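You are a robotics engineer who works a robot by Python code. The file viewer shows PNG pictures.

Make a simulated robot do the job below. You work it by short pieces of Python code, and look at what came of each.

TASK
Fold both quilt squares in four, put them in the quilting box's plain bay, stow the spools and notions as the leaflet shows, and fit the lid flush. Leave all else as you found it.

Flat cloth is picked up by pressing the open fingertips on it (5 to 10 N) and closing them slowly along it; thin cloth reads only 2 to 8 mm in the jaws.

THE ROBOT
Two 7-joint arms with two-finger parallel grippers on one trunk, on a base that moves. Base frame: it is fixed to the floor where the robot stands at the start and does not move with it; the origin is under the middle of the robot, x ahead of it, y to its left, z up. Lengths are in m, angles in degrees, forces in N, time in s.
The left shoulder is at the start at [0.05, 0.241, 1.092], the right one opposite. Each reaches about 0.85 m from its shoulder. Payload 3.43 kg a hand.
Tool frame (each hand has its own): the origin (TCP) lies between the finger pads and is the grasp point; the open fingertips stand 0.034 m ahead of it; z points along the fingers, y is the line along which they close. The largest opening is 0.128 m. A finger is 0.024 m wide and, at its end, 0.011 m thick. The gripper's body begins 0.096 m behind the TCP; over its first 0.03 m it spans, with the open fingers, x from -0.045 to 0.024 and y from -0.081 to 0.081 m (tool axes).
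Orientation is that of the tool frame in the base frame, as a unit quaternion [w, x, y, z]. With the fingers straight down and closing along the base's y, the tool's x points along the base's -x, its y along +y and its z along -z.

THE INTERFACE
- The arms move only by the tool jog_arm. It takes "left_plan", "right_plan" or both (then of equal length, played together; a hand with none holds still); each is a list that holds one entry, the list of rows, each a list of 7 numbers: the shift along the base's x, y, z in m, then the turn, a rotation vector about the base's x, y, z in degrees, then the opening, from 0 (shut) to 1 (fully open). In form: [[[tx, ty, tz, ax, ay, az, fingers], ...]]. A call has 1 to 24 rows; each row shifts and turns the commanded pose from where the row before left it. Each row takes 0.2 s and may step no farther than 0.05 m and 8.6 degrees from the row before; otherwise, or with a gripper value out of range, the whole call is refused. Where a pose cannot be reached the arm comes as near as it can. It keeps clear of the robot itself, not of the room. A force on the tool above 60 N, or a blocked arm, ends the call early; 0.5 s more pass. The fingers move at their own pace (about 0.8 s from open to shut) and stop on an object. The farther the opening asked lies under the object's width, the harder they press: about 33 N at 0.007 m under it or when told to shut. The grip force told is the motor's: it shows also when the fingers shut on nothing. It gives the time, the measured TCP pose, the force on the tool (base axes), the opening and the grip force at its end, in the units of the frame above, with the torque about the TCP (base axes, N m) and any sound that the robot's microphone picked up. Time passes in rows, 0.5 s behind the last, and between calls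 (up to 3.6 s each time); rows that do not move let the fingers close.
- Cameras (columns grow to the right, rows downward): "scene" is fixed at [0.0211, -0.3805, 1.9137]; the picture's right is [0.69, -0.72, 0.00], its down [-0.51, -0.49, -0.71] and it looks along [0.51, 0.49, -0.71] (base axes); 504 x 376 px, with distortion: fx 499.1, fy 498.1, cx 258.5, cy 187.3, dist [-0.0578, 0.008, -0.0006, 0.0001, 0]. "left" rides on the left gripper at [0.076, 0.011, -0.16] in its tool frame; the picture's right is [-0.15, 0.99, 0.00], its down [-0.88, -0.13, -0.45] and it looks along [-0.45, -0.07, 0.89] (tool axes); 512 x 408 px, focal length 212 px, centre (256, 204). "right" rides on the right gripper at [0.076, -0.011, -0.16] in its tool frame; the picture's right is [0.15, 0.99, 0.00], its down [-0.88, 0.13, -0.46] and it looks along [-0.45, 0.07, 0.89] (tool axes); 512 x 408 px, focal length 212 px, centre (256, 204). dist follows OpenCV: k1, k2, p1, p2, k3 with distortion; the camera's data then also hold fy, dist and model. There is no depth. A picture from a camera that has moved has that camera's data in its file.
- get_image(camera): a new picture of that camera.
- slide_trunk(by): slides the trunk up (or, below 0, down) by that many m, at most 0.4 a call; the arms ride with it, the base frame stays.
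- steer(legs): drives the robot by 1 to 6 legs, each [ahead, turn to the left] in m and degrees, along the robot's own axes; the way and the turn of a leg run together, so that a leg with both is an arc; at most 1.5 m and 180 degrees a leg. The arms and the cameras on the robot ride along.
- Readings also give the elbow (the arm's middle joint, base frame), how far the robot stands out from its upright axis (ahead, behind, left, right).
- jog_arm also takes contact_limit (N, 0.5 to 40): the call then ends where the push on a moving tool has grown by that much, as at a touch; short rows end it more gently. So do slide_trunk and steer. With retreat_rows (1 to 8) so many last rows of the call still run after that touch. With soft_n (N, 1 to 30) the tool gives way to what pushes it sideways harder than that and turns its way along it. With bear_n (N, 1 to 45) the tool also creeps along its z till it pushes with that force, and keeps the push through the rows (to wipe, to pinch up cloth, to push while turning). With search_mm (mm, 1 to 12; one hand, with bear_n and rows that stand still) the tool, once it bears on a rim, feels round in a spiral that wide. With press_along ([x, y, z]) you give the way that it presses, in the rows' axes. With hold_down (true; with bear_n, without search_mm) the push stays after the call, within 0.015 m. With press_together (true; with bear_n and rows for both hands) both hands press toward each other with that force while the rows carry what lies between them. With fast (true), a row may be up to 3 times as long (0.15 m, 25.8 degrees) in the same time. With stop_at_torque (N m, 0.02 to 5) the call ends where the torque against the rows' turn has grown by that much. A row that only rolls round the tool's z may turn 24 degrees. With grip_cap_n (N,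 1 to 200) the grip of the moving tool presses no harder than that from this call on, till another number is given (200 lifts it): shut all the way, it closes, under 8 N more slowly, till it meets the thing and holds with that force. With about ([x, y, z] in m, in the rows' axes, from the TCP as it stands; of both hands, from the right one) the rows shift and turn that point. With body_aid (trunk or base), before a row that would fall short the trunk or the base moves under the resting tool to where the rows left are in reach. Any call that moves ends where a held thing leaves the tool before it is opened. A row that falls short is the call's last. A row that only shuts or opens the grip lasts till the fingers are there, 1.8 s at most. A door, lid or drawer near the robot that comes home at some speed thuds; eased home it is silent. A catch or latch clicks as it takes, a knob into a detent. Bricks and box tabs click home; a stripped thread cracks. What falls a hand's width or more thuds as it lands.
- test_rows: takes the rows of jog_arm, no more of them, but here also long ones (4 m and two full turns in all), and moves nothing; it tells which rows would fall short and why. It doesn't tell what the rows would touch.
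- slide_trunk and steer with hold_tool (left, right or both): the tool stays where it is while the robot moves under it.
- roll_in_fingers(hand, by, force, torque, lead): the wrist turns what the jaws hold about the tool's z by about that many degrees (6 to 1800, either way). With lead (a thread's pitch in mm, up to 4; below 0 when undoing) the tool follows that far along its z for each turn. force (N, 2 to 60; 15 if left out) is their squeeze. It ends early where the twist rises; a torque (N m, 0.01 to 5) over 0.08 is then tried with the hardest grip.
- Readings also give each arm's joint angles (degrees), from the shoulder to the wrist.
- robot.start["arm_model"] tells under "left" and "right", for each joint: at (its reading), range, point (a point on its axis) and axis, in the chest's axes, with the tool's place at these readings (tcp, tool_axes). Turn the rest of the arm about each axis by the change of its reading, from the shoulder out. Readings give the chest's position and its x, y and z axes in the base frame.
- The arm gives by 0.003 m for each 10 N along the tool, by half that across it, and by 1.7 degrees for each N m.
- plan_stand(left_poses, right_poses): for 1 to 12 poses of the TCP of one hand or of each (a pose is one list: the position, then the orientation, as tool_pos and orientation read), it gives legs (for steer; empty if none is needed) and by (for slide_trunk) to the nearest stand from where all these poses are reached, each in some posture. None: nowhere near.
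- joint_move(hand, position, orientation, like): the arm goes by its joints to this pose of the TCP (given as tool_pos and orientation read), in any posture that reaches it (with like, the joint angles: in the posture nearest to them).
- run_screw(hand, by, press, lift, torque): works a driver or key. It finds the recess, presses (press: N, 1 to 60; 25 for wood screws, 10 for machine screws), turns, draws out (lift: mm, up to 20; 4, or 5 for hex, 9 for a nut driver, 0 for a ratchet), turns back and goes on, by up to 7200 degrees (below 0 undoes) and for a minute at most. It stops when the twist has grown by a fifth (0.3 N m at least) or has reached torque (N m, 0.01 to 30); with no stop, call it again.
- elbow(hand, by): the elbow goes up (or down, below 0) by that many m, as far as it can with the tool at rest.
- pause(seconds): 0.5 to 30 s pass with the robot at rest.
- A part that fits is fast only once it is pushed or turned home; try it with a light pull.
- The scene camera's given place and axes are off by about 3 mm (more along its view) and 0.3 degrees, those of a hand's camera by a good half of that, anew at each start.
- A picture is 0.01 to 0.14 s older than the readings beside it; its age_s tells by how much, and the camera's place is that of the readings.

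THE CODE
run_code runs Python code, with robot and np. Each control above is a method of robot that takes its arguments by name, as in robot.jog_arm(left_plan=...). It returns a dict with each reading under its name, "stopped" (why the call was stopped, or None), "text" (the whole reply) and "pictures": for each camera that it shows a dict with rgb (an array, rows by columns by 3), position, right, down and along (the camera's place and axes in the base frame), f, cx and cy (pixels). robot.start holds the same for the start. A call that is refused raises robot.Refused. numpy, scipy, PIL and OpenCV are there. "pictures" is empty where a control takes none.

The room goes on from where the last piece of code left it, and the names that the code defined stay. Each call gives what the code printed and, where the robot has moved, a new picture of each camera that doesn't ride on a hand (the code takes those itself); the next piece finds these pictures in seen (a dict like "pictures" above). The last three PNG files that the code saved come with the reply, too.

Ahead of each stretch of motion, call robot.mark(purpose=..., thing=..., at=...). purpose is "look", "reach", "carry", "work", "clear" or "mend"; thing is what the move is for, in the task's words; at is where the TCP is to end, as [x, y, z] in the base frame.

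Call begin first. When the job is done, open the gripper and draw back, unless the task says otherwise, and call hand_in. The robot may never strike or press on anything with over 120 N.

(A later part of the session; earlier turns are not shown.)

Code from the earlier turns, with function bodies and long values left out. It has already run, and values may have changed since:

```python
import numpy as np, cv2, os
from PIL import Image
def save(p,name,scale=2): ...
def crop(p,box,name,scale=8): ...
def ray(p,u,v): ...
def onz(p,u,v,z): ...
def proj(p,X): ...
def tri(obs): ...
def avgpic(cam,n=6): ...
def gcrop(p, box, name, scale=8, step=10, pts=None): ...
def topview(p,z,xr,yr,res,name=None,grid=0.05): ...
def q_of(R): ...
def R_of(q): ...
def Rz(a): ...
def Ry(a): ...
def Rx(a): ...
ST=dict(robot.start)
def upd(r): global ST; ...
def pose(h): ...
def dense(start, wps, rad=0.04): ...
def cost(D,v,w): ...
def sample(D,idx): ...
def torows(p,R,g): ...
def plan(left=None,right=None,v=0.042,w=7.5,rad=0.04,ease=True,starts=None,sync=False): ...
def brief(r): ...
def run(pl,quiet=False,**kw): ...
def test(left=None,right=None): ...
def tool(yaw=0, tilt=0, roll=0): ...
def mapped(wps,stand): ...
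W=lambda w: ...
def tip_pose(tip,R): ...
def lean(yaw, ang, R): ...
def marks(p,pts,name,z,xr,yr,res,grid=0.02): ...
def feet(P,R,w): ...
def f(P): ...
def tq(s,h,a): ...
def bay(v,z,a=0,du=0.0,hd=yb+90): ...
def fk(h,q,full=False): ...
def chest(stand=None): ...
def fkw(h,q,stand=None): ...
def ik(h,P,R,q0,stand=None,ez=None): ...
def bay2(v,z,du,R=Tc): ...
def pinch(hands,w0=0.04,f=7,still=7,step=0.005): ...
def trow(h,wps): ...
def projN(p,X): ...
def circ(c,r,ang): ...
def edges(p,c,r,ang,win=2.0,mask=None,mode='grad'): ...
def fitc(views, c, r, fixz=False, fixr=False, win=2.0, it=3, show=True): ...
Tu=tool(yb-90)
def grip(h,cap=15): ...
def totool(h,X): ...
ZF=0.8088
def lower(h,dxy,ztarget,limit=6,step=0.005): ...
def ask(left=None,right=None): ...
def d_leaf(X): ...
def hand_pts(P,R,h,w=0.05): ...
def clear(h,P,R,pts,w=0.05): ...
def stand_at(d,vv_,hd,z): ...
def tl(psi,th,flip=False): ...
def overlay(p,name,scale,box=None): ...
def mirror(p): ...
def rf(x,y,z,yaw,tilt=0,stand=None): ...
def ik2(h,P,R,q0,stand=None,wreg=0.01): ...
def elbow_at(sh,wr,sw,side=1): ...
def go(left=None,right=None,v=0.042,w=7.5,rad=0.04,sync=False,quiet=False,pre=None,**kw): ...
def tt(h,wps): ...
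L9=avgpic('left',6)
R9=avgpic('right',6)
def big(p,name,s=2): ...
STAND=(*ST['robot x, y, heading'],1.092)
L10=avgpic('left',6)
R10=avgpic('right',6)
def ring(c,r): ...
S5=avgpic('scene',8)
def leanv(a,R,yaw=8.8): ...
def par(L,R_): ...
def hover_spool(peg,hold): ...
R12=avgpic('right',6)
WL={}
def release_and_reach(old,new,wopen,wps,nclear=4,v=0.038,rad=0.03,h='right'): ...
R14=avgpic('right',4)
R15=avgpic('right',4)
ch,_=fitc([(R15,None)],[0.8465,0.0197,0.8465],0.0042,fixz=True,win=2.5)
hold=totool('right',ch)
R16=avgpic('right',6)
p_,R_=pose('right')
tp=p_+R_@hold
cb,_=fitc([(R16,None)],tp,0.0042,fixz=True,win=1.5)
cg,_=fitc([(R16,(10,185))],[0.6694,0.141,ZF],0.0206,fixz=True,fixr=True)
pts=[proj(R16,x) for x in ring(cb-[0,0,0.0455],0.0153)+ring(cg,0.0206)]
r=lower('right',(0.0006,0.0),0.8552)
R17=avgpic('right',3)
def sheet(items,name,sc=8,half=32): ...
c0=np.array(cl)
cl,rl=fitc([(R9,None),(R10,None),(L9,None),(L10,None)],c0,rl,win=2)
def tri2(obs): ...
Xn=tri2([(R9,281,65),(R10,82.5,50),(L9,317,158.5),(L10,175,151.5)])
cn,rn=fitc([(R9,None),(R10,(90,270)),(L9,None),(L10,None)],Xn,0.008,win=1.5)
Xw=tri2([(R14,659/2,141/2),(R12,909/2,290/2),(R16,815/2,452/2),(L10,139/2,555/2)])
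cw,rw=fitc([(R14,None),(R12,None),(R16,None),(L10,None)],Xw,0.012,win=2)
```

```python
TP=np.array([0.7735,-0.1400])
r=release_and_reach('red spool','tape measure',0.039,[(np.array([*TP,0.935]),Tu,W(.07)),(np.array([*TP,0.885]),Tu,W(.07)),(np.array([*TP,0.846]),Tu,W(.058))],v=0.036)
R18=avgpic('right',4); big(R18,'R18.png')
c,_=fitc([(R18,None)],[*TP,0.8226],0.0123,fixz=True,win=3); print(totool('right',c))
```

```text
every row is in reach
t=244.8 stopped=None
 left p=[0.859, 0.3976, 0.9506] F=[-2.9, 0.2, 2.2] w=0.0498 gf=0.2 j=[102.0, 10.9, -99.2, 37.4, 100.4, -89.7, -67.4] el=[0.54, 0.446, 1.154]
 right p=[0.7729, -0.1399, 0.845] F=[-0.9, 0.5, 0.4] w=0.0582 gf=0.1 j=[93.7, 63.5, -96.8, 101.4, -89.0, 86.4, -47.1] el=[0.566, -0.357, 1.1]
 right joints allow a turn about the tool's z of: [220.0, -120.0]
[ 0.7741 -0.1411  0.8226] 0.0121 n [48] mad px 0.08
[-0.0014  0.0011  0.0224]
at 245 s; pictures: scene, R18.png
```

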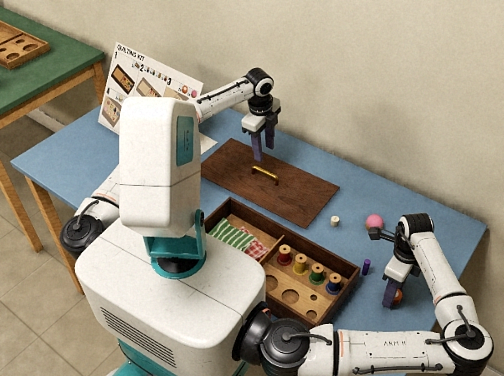

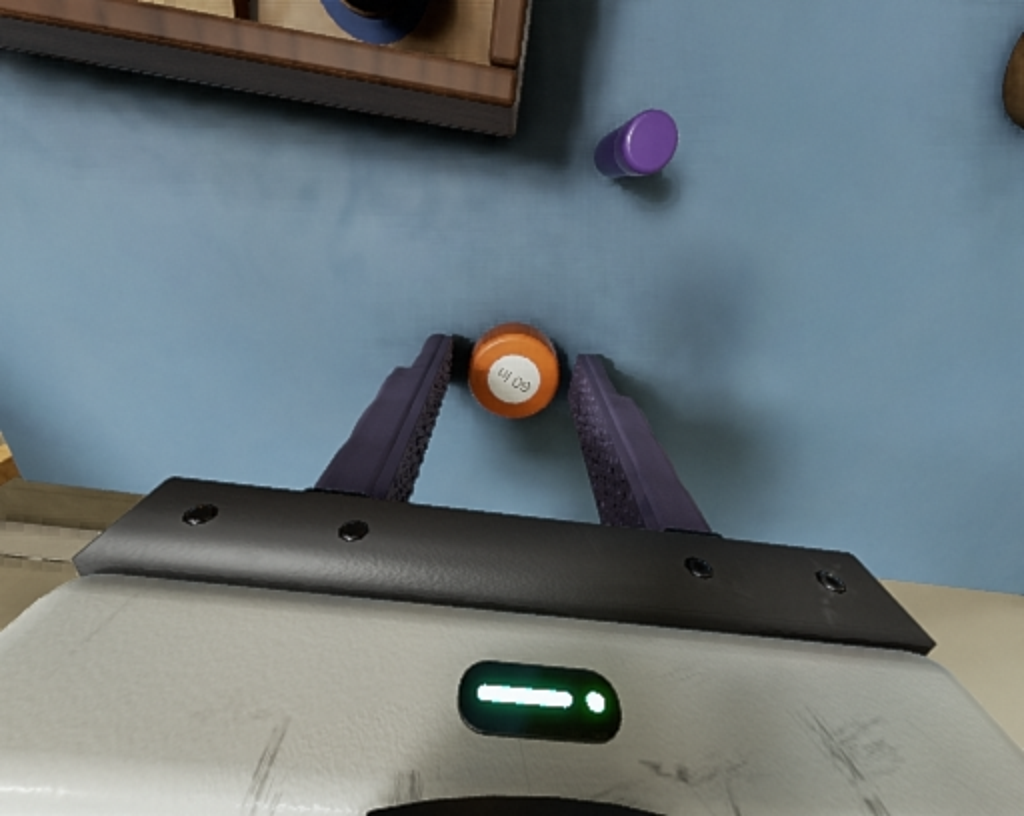

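```python
r=grip('right',15)
R19=avgpic('right',4)
ch,_=fitc([(R19,None)],c,0.0122,fixz=True,win=2.5); hold=totool('right',ch); print('hold',hold)
assert 0.037<r['right_gripper_width']<0.045 and np.abs(hold[:2]).max()<0.005
zg=pose('right')[0][2]
def hover_item(thing,well,hold,zg,Rr=None,zc=0.945):
    Rr=Tu if Rr is None else Rr
    p,R_=pose('right'); t=np.array([*well,0.0])-Rr@hold
    robot.mark(purpose='carry',thing=thing,at=[float(t[0]),float(t[1]),float(zg+0.008)])
    return go(right=[(np.array([p[0]-0.005,p[1],zc]),R_,0),(np.array([t[0],t[1],zc]),Rr,0),(np.array([t[0],t[1],zg+0.027]),Rr,0)],v=0.035,rad=0.03)
r=hover_item('tape measure',WL['w2'][0][:2],hold,zg)
R20=avgpic('right',6); big(R20,'R20.png')
p_,R_=pose('right'); tp=p_+R_@hold
cb,_=fitc([(R20,None)],tp,0.0122,fixz=True,win=1.5)
c1,_=fitc([(R20,None)],WL['w1'][0],0.026,fixz=True); print('w1 shift',c1-WL['w1'][0])
cg,_=fitc([(R20,(45,150))],WL['w2'][0],0.0224,fixz=True,fixr=True,win=1.5)
pts=[proj(R20,x) for x in ring(cb-[0,0,0.0216],0.021)+ring(cg,0.0224)]
gcrop(R20,(220,140,295,220),'a.png',10,pts=pts)
```

```text
grip 0.042 12.4 [-1.1, 0.4, 0.4] None
[ 0.773  -0.1413  0.8226] 0.0121 n [48] mad px 0.07
hold [-0.0015 -0.      0.0224]
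t=249.0 stopped=None
 left p=[0.859, 0.3976, 0.9506] F=[-1.0, -0.4, 1.0] w=0.0498 gf=0.0 j=[102.0, 10.9, -99.2, 37.4, 100.4, -89.7, -67.4] el=[0.54, 0.446, 1.154]
 right p=[0.5877, 0.0492, 0.8715] F=[-0.1, -0.5, 1.3] w=0.0420 gf=12.8 j=[99.6, 38.2, -96.4, 130.5, -84.5, 84.7, 6.6] el=[0.641, -0.246, 1.133]
 right joints allow a turn about the tool's z of: [190.0, -180.0]
[0.5879 0.0476 0.8491] 0.0121 n [48] mad px 0.10
[0.5786 0.1182 0.819 ] 0.0261 n [48] mad px 0.10
w1 shift [-0.0003  0.0007  0.    ]
[0.5872 0.0489 0.819 ] 0.0224 n [48] mad px 0.07
at 249 s; pictures: scene, R20.png, a.png
```

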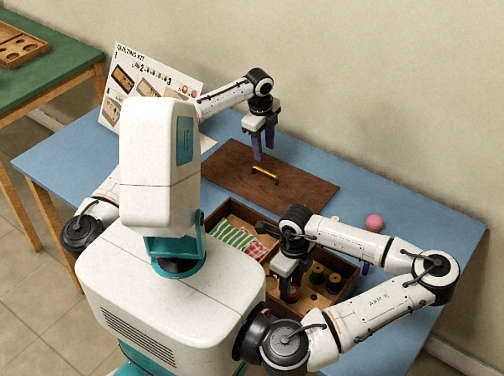

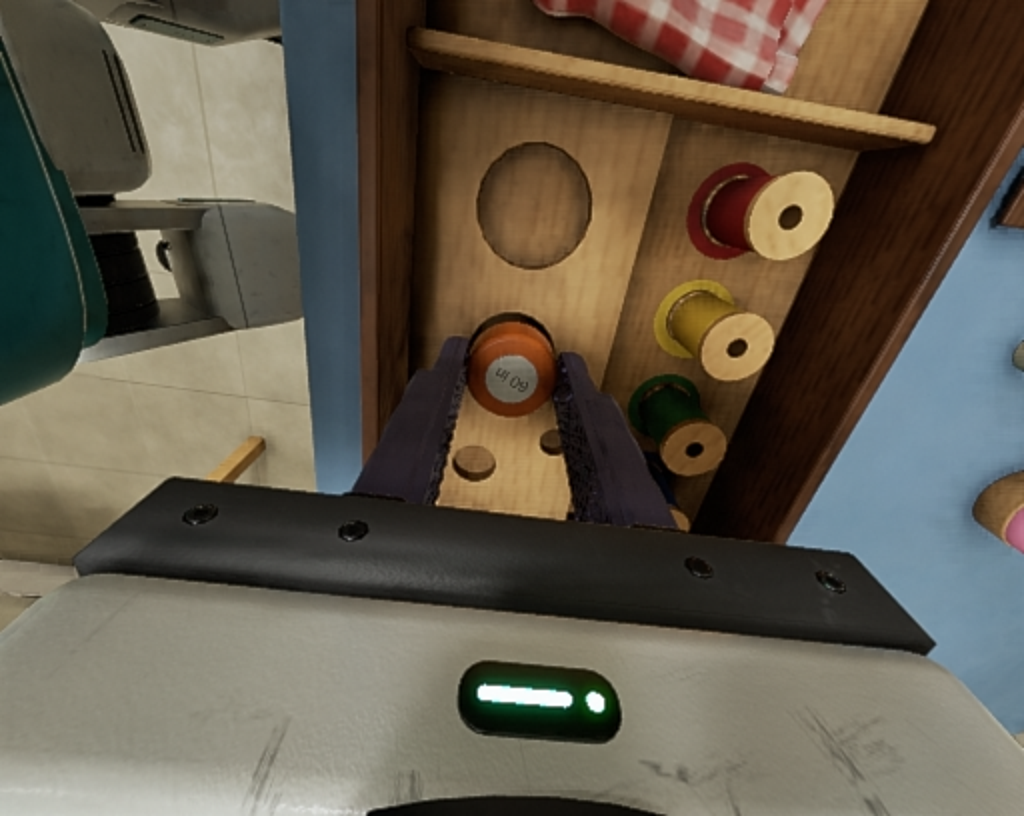

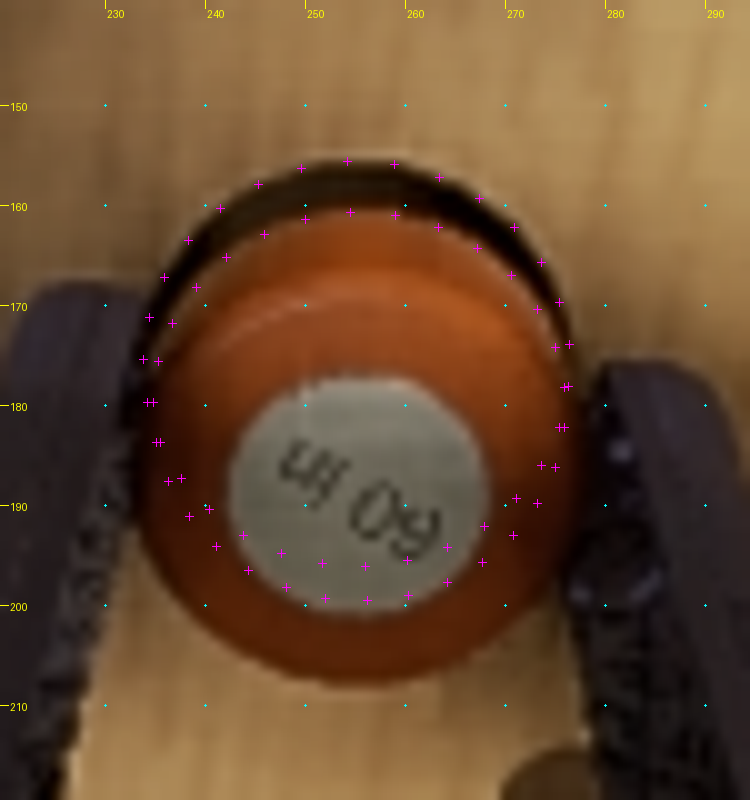

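```python
r=lower('right',(-0.0006,0.0009),0.8522)
R21=avgpic('right',3); gcrop(R21,(220,140,295,220),'a.png',6)
# pincushion: bottom circle on the table and dome/base seam
def arc_toward(p,c,half):
    a=np.degrees(np.arctan2(*(np.array(p['position'])-c)[1::-1])); return (a-half,a+half)
c=np.array([0.941,0.033,0.801])
V=[R9,R12,R14,L9,L10]
cp,rp_=fitc([(p,arc_toward(p,c,65)) for p in V],c,0.0245,fixz=True,win=3)
cp,rp_=fitc([(p,arc_toward(p,c,65)) for p in V],cp,rp_,fixz=True,win=1.5)
for p in (R14,R12,L9): fitc([(p,arc_toward(p,c,70))],cp,rp_,fixz=True,fixr=True,win=1.5)
cs,rs=fitc([(p,arc_toward(p,c,65)) for p in V],cp+[0,0,0.02],0.0235,win=2)
gcrop(R14,(318,160,394,236),'b.png',8,pts=[proj(R14,x) for x in ring(cp,rp_)+ring(cs,rs)])
```

```text
t=250.2 stopped=None
 left p=[0.859, 0.3977, 0.9505] F=[-0.9, -0.4, 1.1] w=0.0498 gf=0.1 j=[102.0, 10.9, -99.2, 37.4, 100.4, -89.7, -67.4] el=[0.54, 0.446, 1.154]
 right p=[0.5879, 0.0502, 0.853] F=[0.2, 0.8, 1.0] w=0.0420 gf=12.7 j=[97.4, 37.8, -98.2, 130.4, -87.8, 83.4, 7.1] el=[0.643, -0.244, 1.123]
 right joints allow a turn about the tool's z of: [160.0, -180.0]
[0.9422 0.0347 0.801 ] 0.0237 n [48, 47, 46, 48, 48] mad px 0.26
[0.9422 0.0347 0.801 ] 0.0237 n [48, 45, 45, 48, 48] mad px 0.27
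[0.9432 0.0347 0.801 ] 0.0237 n [48] mad px 0.13
[0.9436 0.0352 0.801 ] 0.0237 n [48] mad px 0.12
[0.9416 0.0352 0.801 ] 0.0237 n [48] mad px 0.13
[0.9415 0.0347 0.822 ] 0.0244 n [47, 37, 27, 48, 48] mad px 0.23
at 250 s; pictures: scene, a.png, b.png
```

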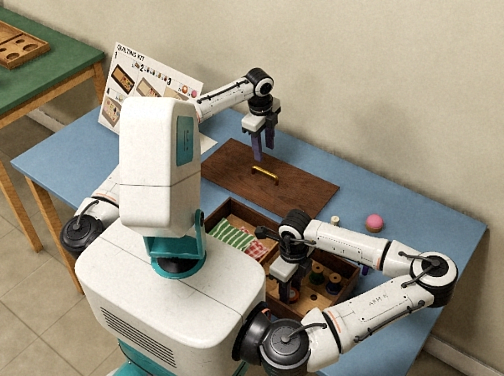

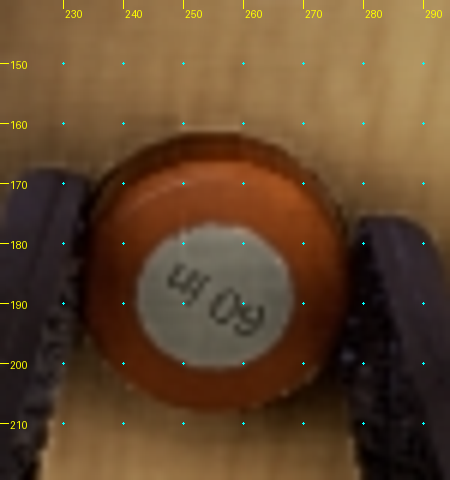

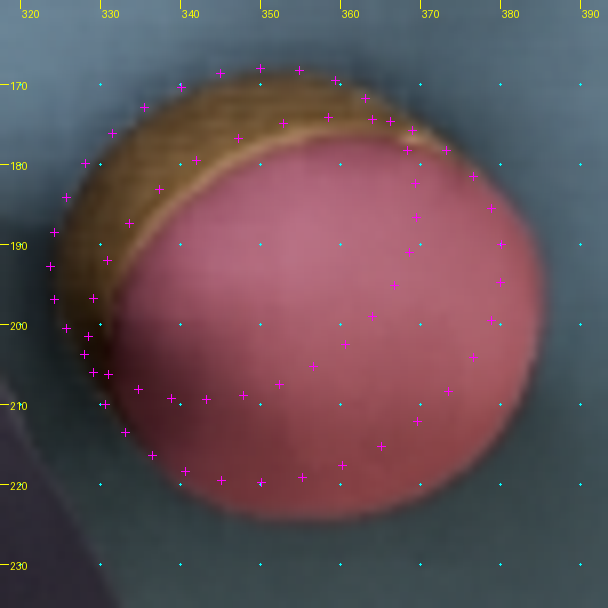

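```python
PC=np.array([0.9425,0.0350])
q0=np.array(ST['right_joint angles'])
for a in (0,2,4):
    Rr=leanv(a,Tu,7.3)
    for z in (0.92,0.885,0.846):
        q,e,pts=ik2('right',np.array([*PC,z]),Rr,q0,STAND); print(a,z,q.round(0),round(e,4))
    p0,_=pose('right')
    tt('right',[(p0+[0,0,0.085],Tu,W(.05)),(np.array([0.92,0.035,0.935]),Tu,W(.07)),(np.array([*PC,0.885]),Rr,W(.075)),(np.array([*PC,0.846]),Rr,W(.065))])
```

```text
0 0.92 [ 96.   2. -95.  10. -84.  95. -77.] 0.0002
0 0.885 [ 94.   5. -95.  18. -84.  92. -73.] 0.0001
0 0.846 [ 90.   6. -96.  19. -85.  88. -72.] 0.0
   every row is in reach
2 0.92 [ 97.   9. -95.  26. -84.  93. -68.] 0.0
2 0.885 [ 94.  11. -95.  29. -85.  89. -67.] 0.0
2 0.846 [ 91.  11. -96.  29. -85.  86. -67.] 0.0
   every row is in reach
4 0.92 [ 98.  13. -95.  34. -85.  91. -64.] 0.0
4 0.885 [ 94.  14. -96.  36. -85.  87. -63.] 0.0
4 0.846 [ 91.  14. -97.  36. -86.  83. -63.] 0.0
   every row is in reach
at 250 s; pictures: scene
```

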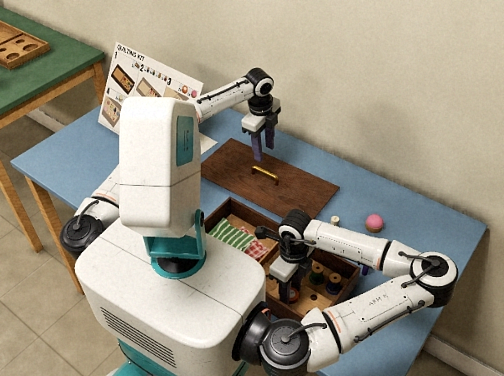

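```python
r=release_and_reach('tape measure','pincushion',0.050,[(np.array([0.76,0.042,0.94]),Tu,W(.06)),(np.array([0.925,0.035,0.925]),Tu,W(.075)),(np.array([*PC,0.888]),Tu,W(.075)),(np.array([*PC,0.8455]),Tu,W(.065))],v=0.034,rad=0.025)
R22=avgpic('right',4); big(R22,'R22.png')
c,_=fitc([(R22,(35,160))],[*PC,0.801],0.0240,fixz=True,fixr=True,win=3); print(totool('right',c))
c2,_=fitc([(R22,(35,160))],[*PC,0.823],0.0235,fixz=True,win=2); print(totool('right',c2))
gcrop(R22,(215,140,300,230),'a.png',8,pts=[proj(R22,x) for x in ring(c,0.024)+ring(c2,_)])
```

```text
every row is in reach
t=255.5 stopped=None
 left p=[0.859, 0.3976, 0.9505] F=[-2.2, 0.3, 1.4] w=0.0498 gf=0.1 j=[102.0, 10.9, -99.3, 37.4, 100.4, -89.6, -67.4] el=[0.54, 0.446, 1.154]
 right p=[0.9423, 0.0345, 0.8451] F=[-1.6, 0.8, 0.9] w=0.0651 gf=0.0 j=[89.9, 7.1, -95.5, 21.1, -85.1, 87.7, -70.9] el=[0.663, -0.08, 1.09]
 right joints allow a turn about the tool's z of: [240.0, -100.0]
[0.9437 0.0346 0.801 ] 0.024 n [47] mad px 0.20
[-0.      0.0012  0.0441]
[0.9432 0.0347 0.823 ] 0.0242 n [39] mad px 0.11
[0.0001 0.0008 0.0221]
at 255 s; pictures: scene, R22.png, a.png
```

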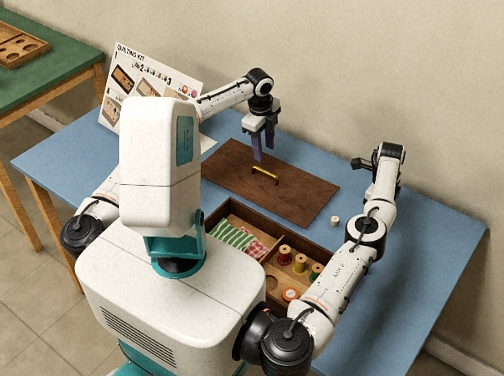

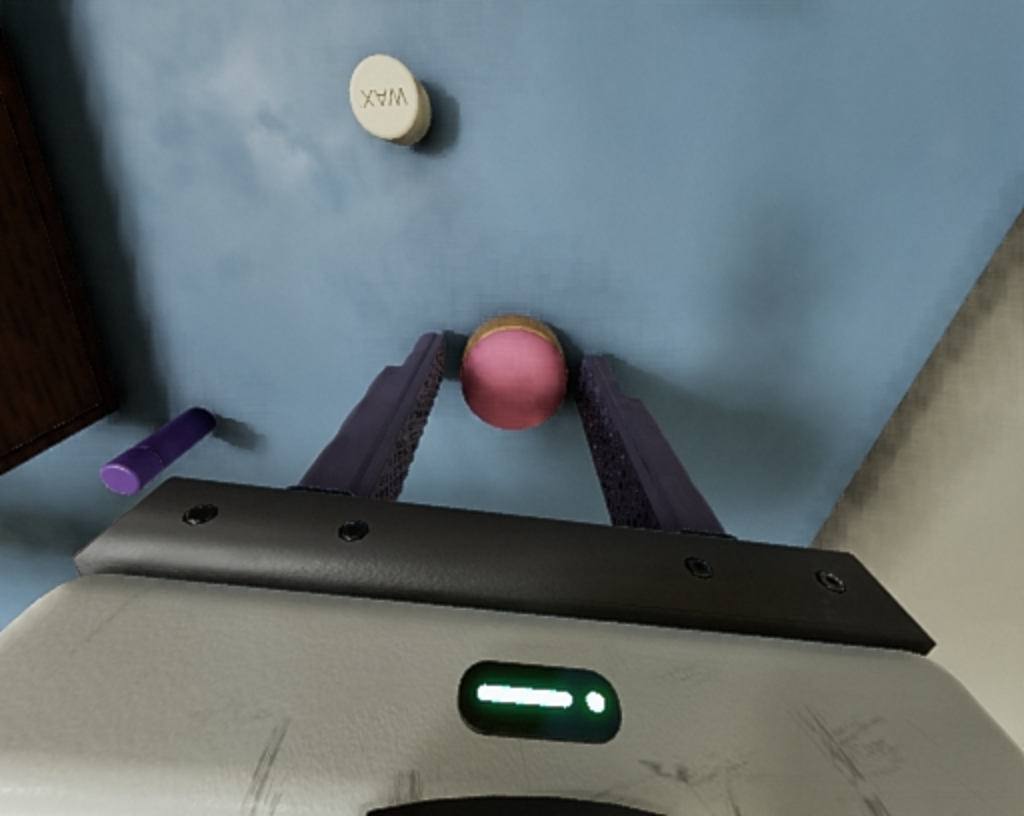

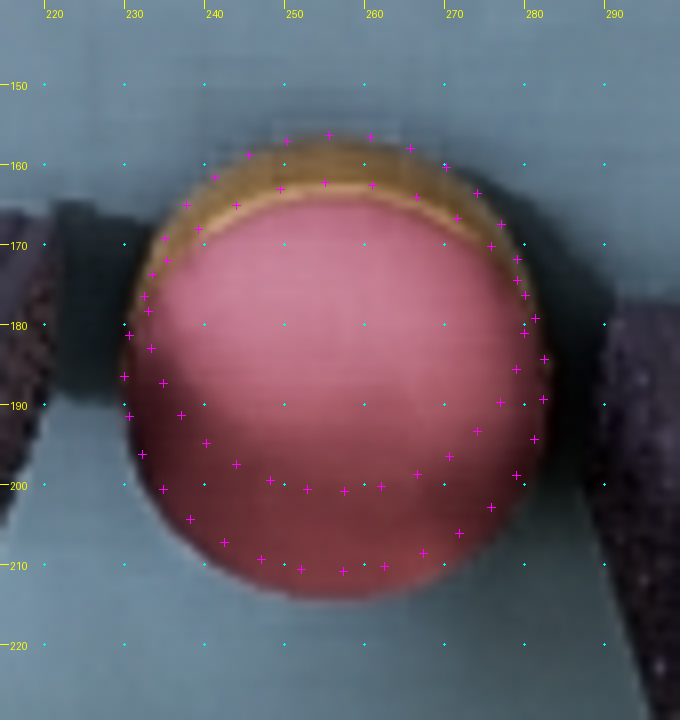

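```python
r=grip('right',15)
R23=avgpic('right',4)
rad_=r['right_gripper_width']/2
ch,_=fitc([(R23,(45,150))],c2,0.0245,fixz=True,fixr=True,win=2); hold=totool('right',ch); print('hold',hold)
assert 0.044<r['right_gripper_width']<0.053 and np.abs(hold[:2]).max()<0.005
zg=pose('right')[0][2]; p,_=pose('right')
t=np.array([0.5786,0.1180,0])-Tu@np.array([hold[0],0,hold[2]])
robot.mark(purpose='carry',thing='pincushion',at=[float(t[0]),float(t[1]),float(zg+0.008)])
r=go(right=[(np.array([p[0]-0.003,p[1],0.875]),Tu,0),(np.array([0.88,0.05,0.945]),Tu,0),(np.array([t[0],t[1],0.945]),Tu,0),(np.array([t[0],t[1],zg+0.027]),Tu,0)],v=0.035,rad=0.03)
R24=avgpic('right',6); big(R24,'R24.png')
p_,R_=pose('right'); tp=p_+R_@hold
cb,_=fitc([(R24,(45,150))],tp,0.0245,fixz=True,fixr=True,win=1.5)
cg,_=fitc([(R24,(45,150))],WL['w1'][0],0.0261,fixz=True,fixr=True,win=1.5)
pts=[proj(R24,x) for x in ring(cb-[0,0,0.022],0.024)+ring(cg,0.0261)]
gcrop(R24,(215,140,300,230),'a.png',8,pts=pts)
```

```text
grip 0.0486 12.3 [-0.6, 0.3, 0.0] None
[0.9424 0.034  0.823 ] 0.0245 n [44] mad px 0.10
hold [-0.0003 -0.0001  0.0222]
t=260.1 stopped=None
 left p=[0.859, 0.3976, 0.9506] F=[-1.5, 0.6, 1.8] w=0.0498 gf=0.1 j=[102.0, 10.9, -99.3, 37.5, 100.4, -89.6, -67.3] el=[0.54, 0.446, 1.154]
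 right p=[0.578, 0.1185, 0.8727] F=[0.2, -0.4, 1.6] w=0.0486 gf=12.7 j=[99.4, 23.7, -95.7, 122.0, -83.8, 83.6, 12.8] el=[0.661, -0.17, 1.139]
 right joints allow a turn about the tool's z of: [160.0, -180.0]
[0.5782 0.1181 0.8505] 0.0245 n [46] mad px 0.13
[0.5788 0.1182 0.819 ] 0.0261 n [48] mad px 0.09
at 260 s; pictures: scene, R24.png, a.png
```

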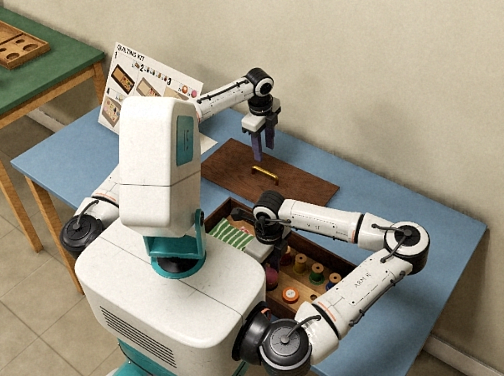

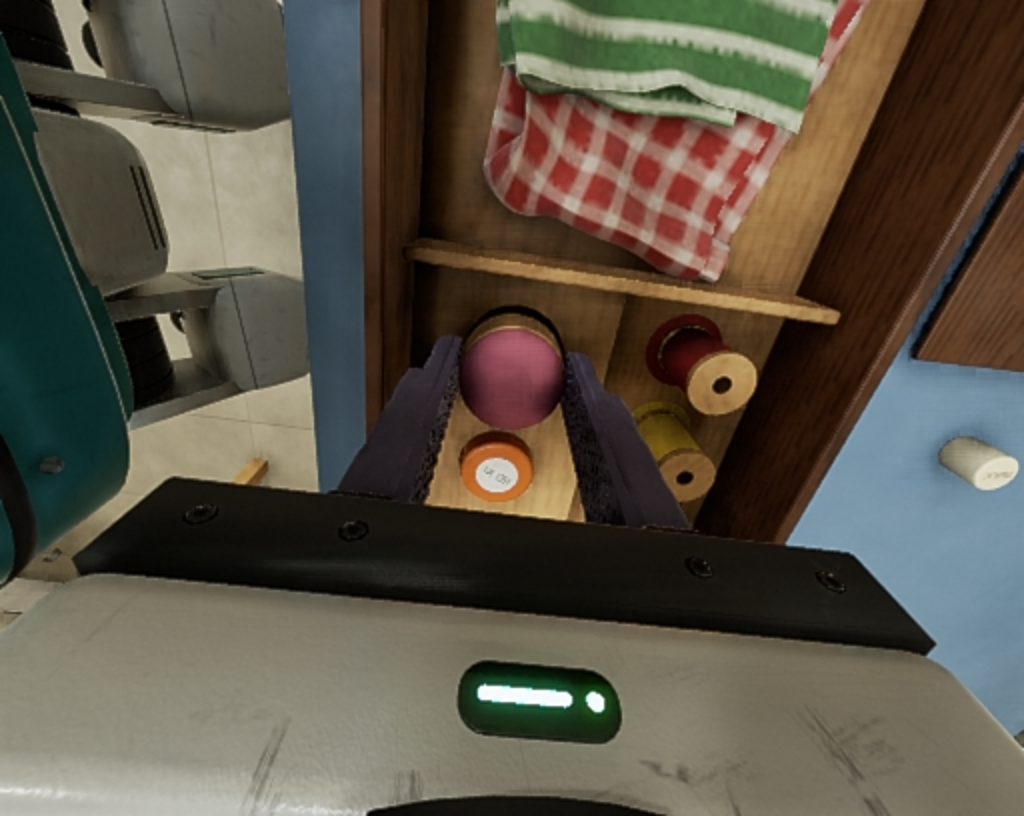

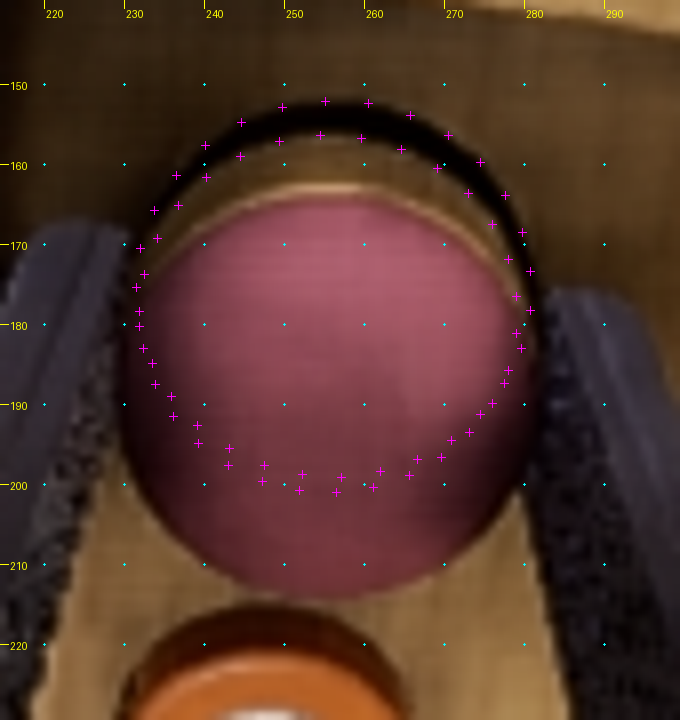

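```python
r=lower('right',(0.0,0.0002),0.8522)
R25=avgpic('right',3); gcrop(R25,(215,140,300,260),'a.png',5)
print('wax'); cw2,_=fitc([(R22,None),(R14,None)],cw,0.012,win=2.5); fitc([(R22,None)],cw,0.012,fixz=True,win=2.5); fitc([(R14,None)],cw,0.012,fixz=True,win=2.5)
print('needle'); cn2,_=fitc([(R18,None)],cn,0.008,fixz=True,win=2.5)
print('w3,w4 (R20)'); fitc([(R20,None)],WL['w4'][0],0.013,fixz=True)
q0=np.array(ST['right_joint angles'])
for z in (0.945,0.875,0.853):
    q,e,pts=ik2('right',np.array([0.5849,-0.0235,z]),Tu,q0,STAND); print(z,q.round(0),round(e,4))
```

```text
t=261.4 stopped=None
 left p=[0.8589, 0.3976, 0.9507] F=[-1.5, 0.6, 1.8] w=0.0498 gf=0.1 j=[102.0, 10.9, -99.3, 37.5, 100.4, -89.6, -67.4] el=[0.54, 0.446, 1.154]
 right p=[0.578, 0.1185, 0.853] F=[-0.3, -0.5, 4.3] w=0.0486 gf=12.3 j=[97.3, 23.4, -97.8, 122.1, -87.0, 82.2, 13.2] el=[0.662, -0.168, 1.128]
 right joints allow a turn about the tool's z of: [160.0, -180.0]
wax
[0.8723 0.1236 0.8264] 0.0117 n [48, 47] mad px 0.13
[0.8722 0.1236 0.8258] 0.0117 n [48] mad px 0.10
[0.8724 0.1239 0.8258] 0.0119 n [47] mad px 0.07
needle
[ 0.789  -0.0425  0.8548] 0.0079 n [45] mad px 0.22
w3,w4 (R20)
[ 0.5844 -0.0235  0.819 ] 0.013 n [48] mad px 0.11
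0.945 [108.  54. -88. 136. -71.  94.  -2.] 0.0
0.875 [101.  55. -97. 139. -84.  86.  -1.] 0.0
0.853 [  99.   54. -100.  139.  -89.   84.   -1.] 0.0
at 261 s; pictures: scene, a.png
```

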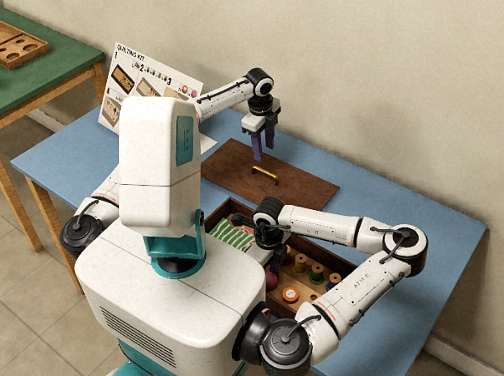

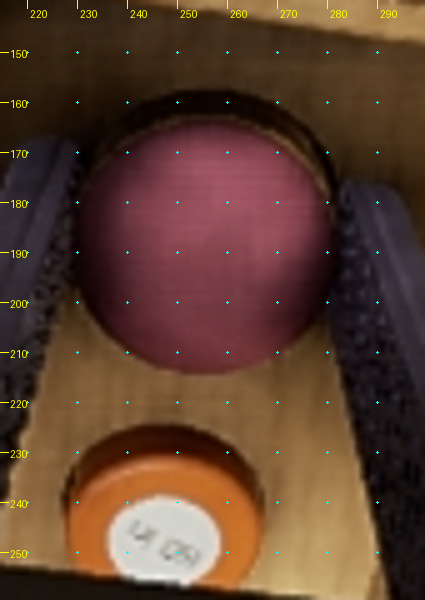

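```python
WX=np.array([0.8720,0.1243])
r=release_and_reach('pincushion','wax cake',0.056,[(np.array([*WX,0.935]),Tu,W(.056)),(np.array([*WX,0.885]),Tu,W(.05)),(np.array([*WX,0.847]),Tu,W(.04))],v=0.035)
R26=avgpic('right',4); big(R26,'R26.png')
c,_=fitc([(R26,None)],[*WX,0.826],0.0118,fixz=True,win=3); print(totool('right',c))
```

```text
every row is in reach
t=266.0 stopped=None
 left p=[0.8589, 0.3976, 0.9506] F=[-3.5, 1.1, 2.5] w=0.0498 gf=0.0 j=[102.0, 10.9, -99.2, 37.4, 100.4, -89.7, -67.4] el=[0.54, 0.446, 1.154]
 right p=[0.8725, 0.1243, 0.8454] F=[0.1, 0.5, 1.0] w=0.0423 gf=0.0 j=[91.0, 9.1, -95.4, 46.5, -85.5, 87.3, -47.6] el=[0.665, -0.09, 1.096]
 right joints allow a turn about the tool's z of: [220.0, -120.0]
[0.8727 0.1242 0.826 ] 0.0118 n [47] mad px 0.14
[-0.0001  0.0004  0.0194]
at 266 s; pictures: scene, R26.png
```

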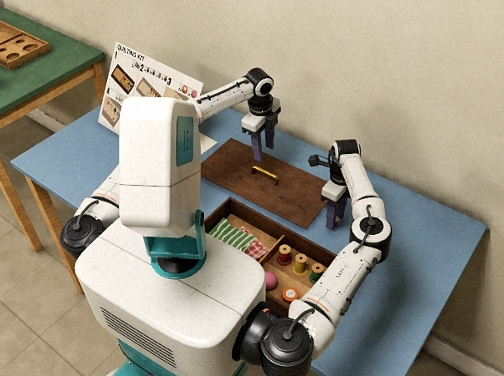

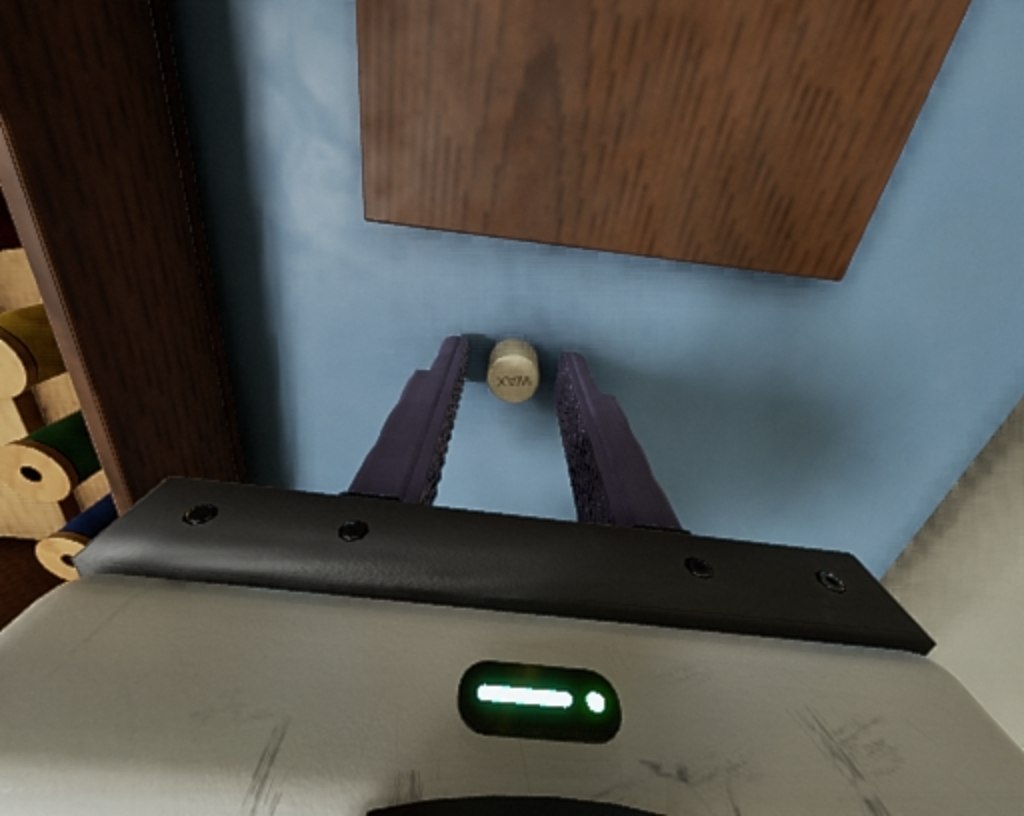

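```python
r=grip('right',12)
R27=avgpic('right',4)
ch,_=fitc([(R27,(170,380))],c,0.0118,fixz=True,fixr=True,win=2); hold=totool('right',ch); print('hold',hold)
assert 0.02<r['right_gripper_width']<0.026 and np.abs(hold[:2]).max()<0.004
hold[1]=0
zg=pose('right')[0][2]
r=hover_item('wax cake',(0.5843,-0.0237),hold,zg)
R28=avgpic('right',6); big(R28,'R28.png')
p_,R_=pose('right'); tp=p_+R_@hold
cb,_=fitc([(R28,(200,350))],tp,0.0118,fixz=True,fixr=True,win=1.5)
cg,_=fitc([(R28,(50,145))],WL['w4'][0],0.013,fixz=True,fixr=True,win=1.5)
c3,_=fitc([(R28,None)],WL['w3'][0],0.009,fixz=True,win=1.5); print('w3 shift',c3-WL['w3'][0])
pts=[proj(R28,x) for x in ring(cb-[0,0,0.025],0.0118)+ring(cg,0.013)+ring(cb,0.0118)]
gcrop(R28,(230,150,285,210),'a.png',12,pts=pts)
```

```text
grip 0.0228 9.5 [0.7, -0.1, 0.6] None
[0.872  0.1242 0.826 ] 0.0118 n [45] mad px 0.17
hold [-0.0003 -0.      0.0195]
t=271.4 stopped=None
 left p=[0.859, 0.3976, 0.9505] F=[-3.4, 0.1, 1.6] w=0.0498 gf=0.0 j=[102.0, 10.9, -99.3, 37.4, 100.4, -89.6, -67.4] el=[0.54, 0.446, 1.154]
 right p=[0.5847, -0.0231, 0.872] F=[0.4, -0.5, 1.0] w=0.0228 gf=10.2 j=[99.7, 54.5, -96.6, 138.7, -85.1, 87.0, -1.3] el=[0.597, -0.322, 1.124]
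 right joints allow a turn about the tool's z of: [170.0, -170.0]
[ 0.5842 -0.0236  0.8525] 0.0118 n [38] mad px 0.11
[ 0.584 -0.024  0.819] 0.013 n [48] mad px 0.09
[0.6259 0.0034 0.819 ] 0.0091 n [48] mad px 0.09
w3 shift [-0.0008  0.0007  0.    ]
at 271 s; pictures: scene, R28.png, a.png
```

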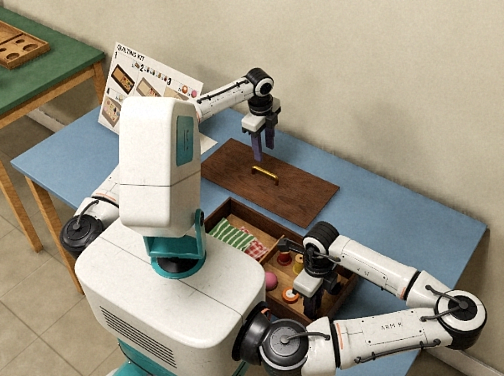

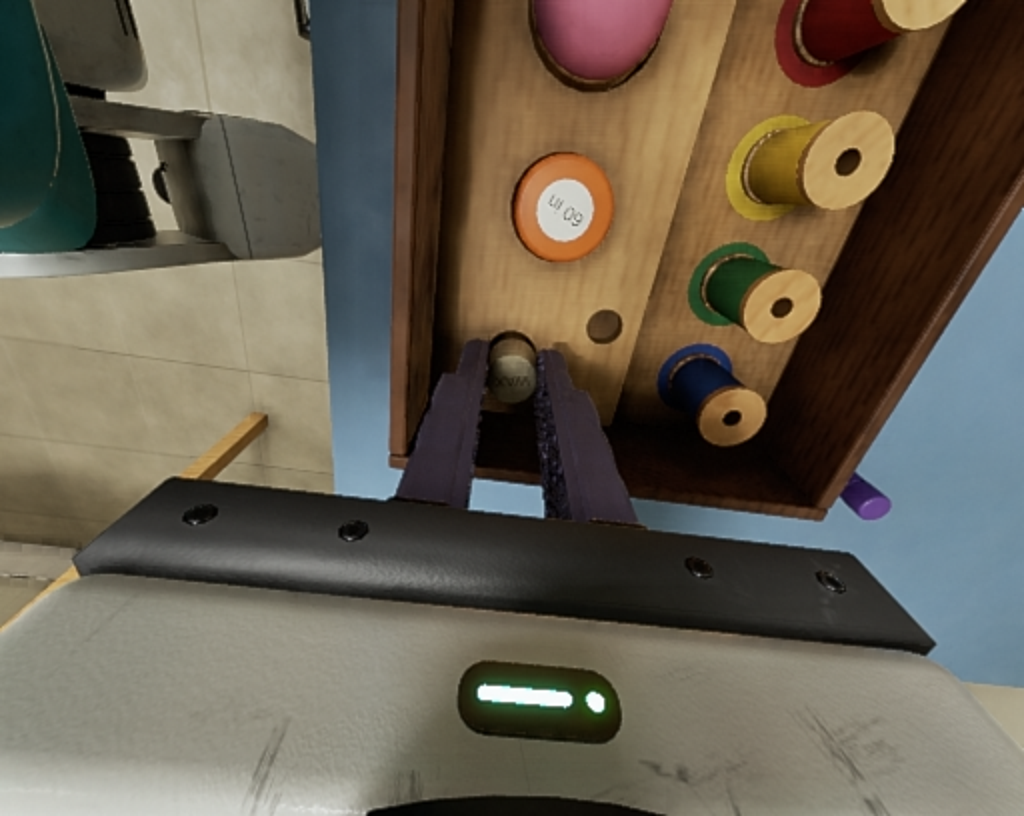

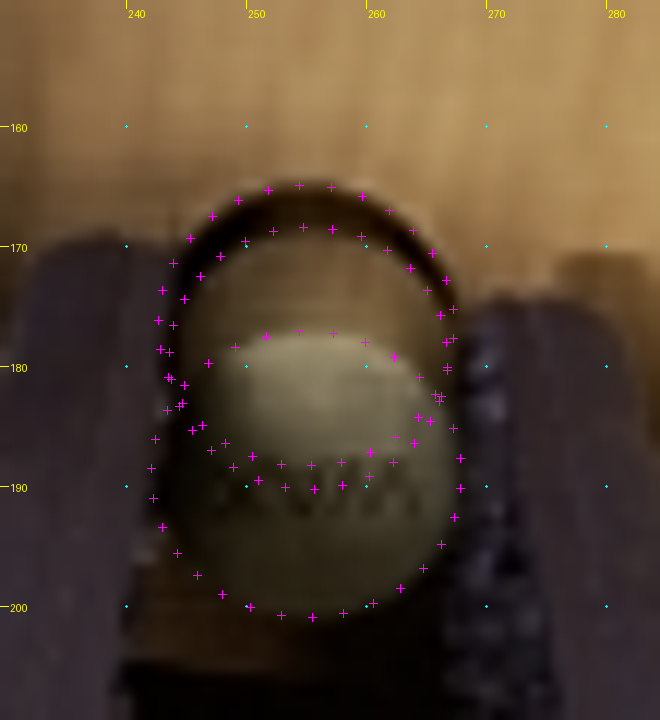

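```python
r=lower('right',(-0.0003,-0.0001),0.8526)
R29=avgpic('right',3); gcrop(R29,(225,140,295,220),'a.png',6)
```

```text
t=272.7 stopped=None
 left p=[0.859, 0.3976, 0.9506] F=[-3.3, 0.1, 1.6] w=0.0498 gf=0.0 j=[102.0, 10.9, -99.3, 37.4, 100.4, -89.6, -67.4] el=[0.54, 0.446, 1.154]
 right p=[0.5848, -0.0229, 0.8536] F=[-0.6, -0.2, 0.9] w=0.0228 gf=9.5 j=[97.1, 54.4, -98.3, 138.7, -89.0, 85.5, -1.0] el=[0.599, -0.321, 1.114]
 right joints allow a turn about the tool's z of: [170.0, -170.0]
at 273 s; pictures: scene, a.png
```

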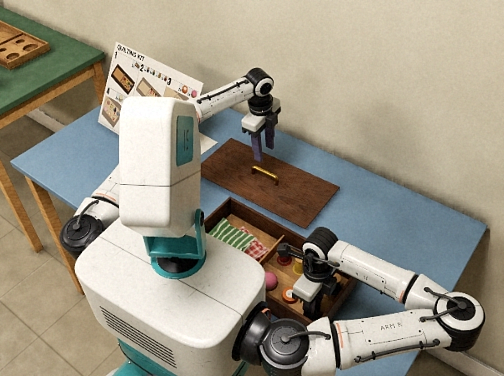

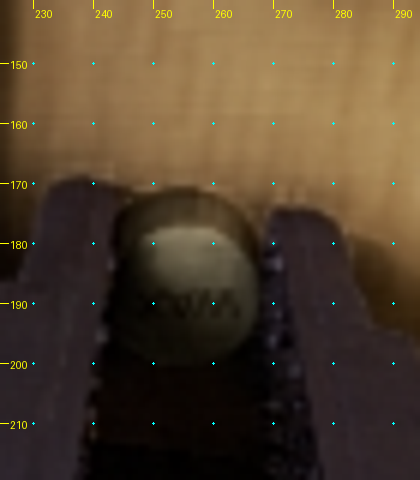

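```python
NC=np.array([0.7884,-0.0418])
r=release_and_reach('wax cake','needle case',0.032,[(np.array([*NC,0.94]),Tu,W(.032)),(np.array([*NC,0.90]),Tu,W(.032)),(np.array([*NC,0.862]),Tu,W(.032))],v=0.03,rad=0.025)
R30=avgpic('right',4); big(R30,'R30.png')
c,_=fitc([(R30,None)],[*NC,0.8548],0.008,fixz=True,win=3); print(totool('right',c))
```

```text
every row is in reach
t=277.0 stopped=None
 left p=[0.8589, 0.3977, 0.9506] F=[-1.7, -0.3, 3.0] w=0.0498 gf=0.1 j=[102.1, 10.9, -99.2, 37.3, 100.4, -89.7, -67.4] el=[0.54, 0.446, 1.153]
 right p=[0.7883, -0.0417, 0.8621] F=[-0.5, 0.3, 1.2] w=0.0318 gf=0.0 j=[94.8, 47.7, -95.5, 95.5, -87.1, 87.6, -37.5] el=[0.62, -0.291, 1.109]
 right joints allow a turn about the tool's z of: [210.0, -130.0]
[ 0.7891 -0.0426  0.8548] 0.0079 n [44] mad px 0.16
[-0.001   0.0007  0.0073]
at 277 s; pictures: scene, R30.png
```

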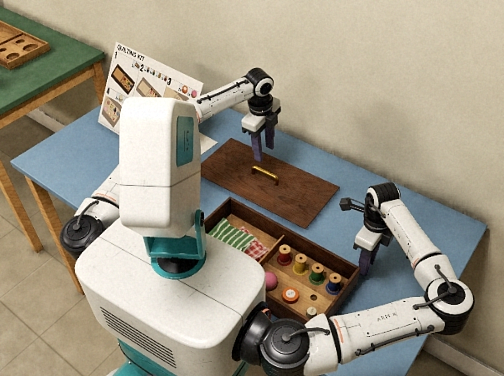

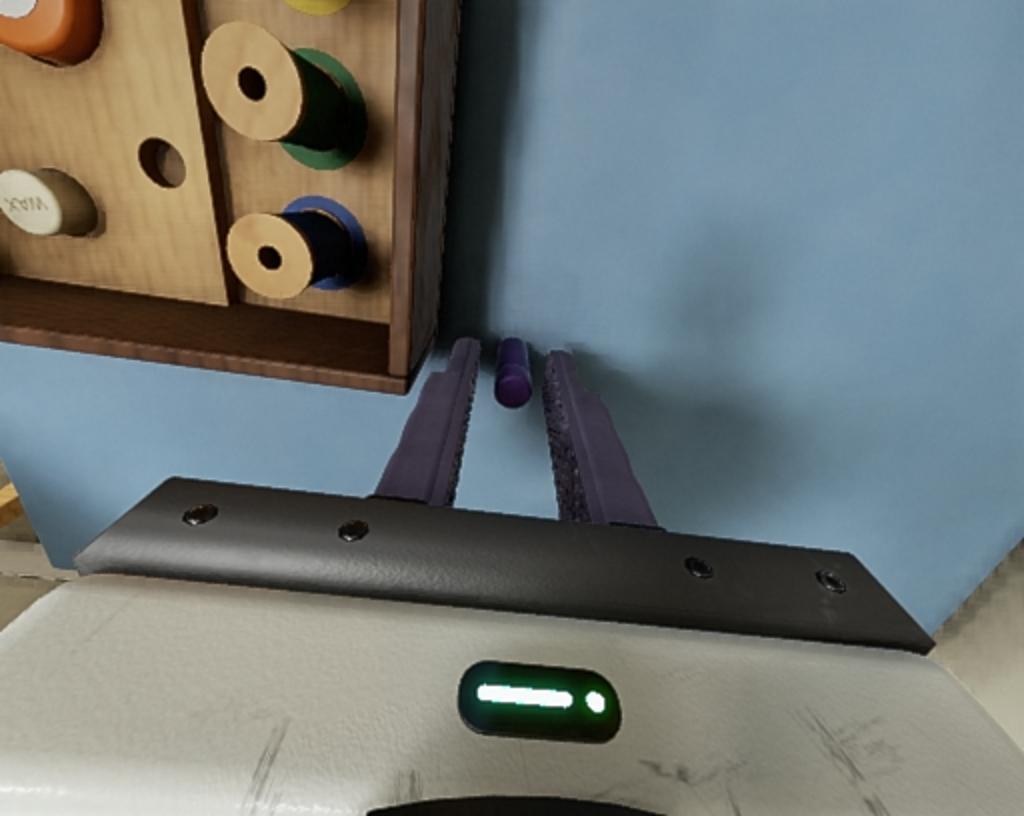

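```python
r=grip('right',12)
R31=avgpic('right',4)
ch,_=fitc([(R31,(200,350))],c,0.0079,fixz=True,fixr=True,win=2); hold=totool('right',ch); print('hold',hold)
assert 0.012<r['right_gripper_width']<0.018 and np.abs(hold[:2]).max()<0.004
hold[1]=0
zg=pose('right')[0][2]
p,_=pose('right'); t=np.array([0.6262,0.0030,0])-Tu@hold
robot.mark(purpose='carry',thing='needle case',at=[float(t[0]),float(t[1]),float(zg+0.008)])
r=go(right=[(np.array([p[0],p[1],0.96]),Tu,0),(np.array([t[0],t[1],0.96]),Tu,0),(np.array([t[0],t[1],zg+0.027]),Tu,0)],v=0.03,rad=0.025)
R32=avgpic('right',8); big(R32,'R32.png')
p_,R_=pose('right'); tp=p_+R_@hold
cb,_=fitc([(R32,(200,350))],tp,0.0079,fixz=True,fixr=True,win=1.5)
cg,_=fitc([(R32,(50,145))],WL['w3'][0],0.009,fixz=True,fixr=True,win=1.5)
pts=[proj(R32,x) for x in (ring(cb-[0,0,0.054],0.0077)+ring(cg,0.009)+ring(cb,0.0079))[::2]]
Rg=dict(R32); Rg['rgb']=255*(R32['rgb']/255)**0.6
gcrop(Rg,(235,150,280,210),'a.png',12,pts=pts)
```

```text
grip 0.0159 9.5 [-0.3, 0.4, 1.2] None
[ 0.7887 -0.0427  0.8548] 0.0079 n [46] mad px 0.09
hold [-0.0011  0.0002  0.0071]
t=281.7 stopped=None
 left p=[0.859, 0.3977, 0.9506] F=[-1.5, -0.2, 2.4] w=0.0498 gf=0.0 j=[102.0, 10.9, -99.3, 37.4, 100.4, -89.6, -67.4] el=[0.54, 0.446, 1.154]
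 right p=[0.6255, 0.0042, 0.889] F=[-0.6, 0.3, 2.2] w=0.0159 gf=9.6 j=[100.2, 48.5, -94.3, 128.3, -82.5, 88.7, -5.5] el=[0.615, -0.295, 1.13]
 right joints allow a turn about the tool's z of: [180.0, -160.0]
[0.6258 0.0029 0.8819] 0.0079 n [46] mad px 0.07
[0.6261 0.003  0.819 ] 0.009 n [48] mad px 0.05
at 282 s; pictures: scene, R32.png, a.png
```

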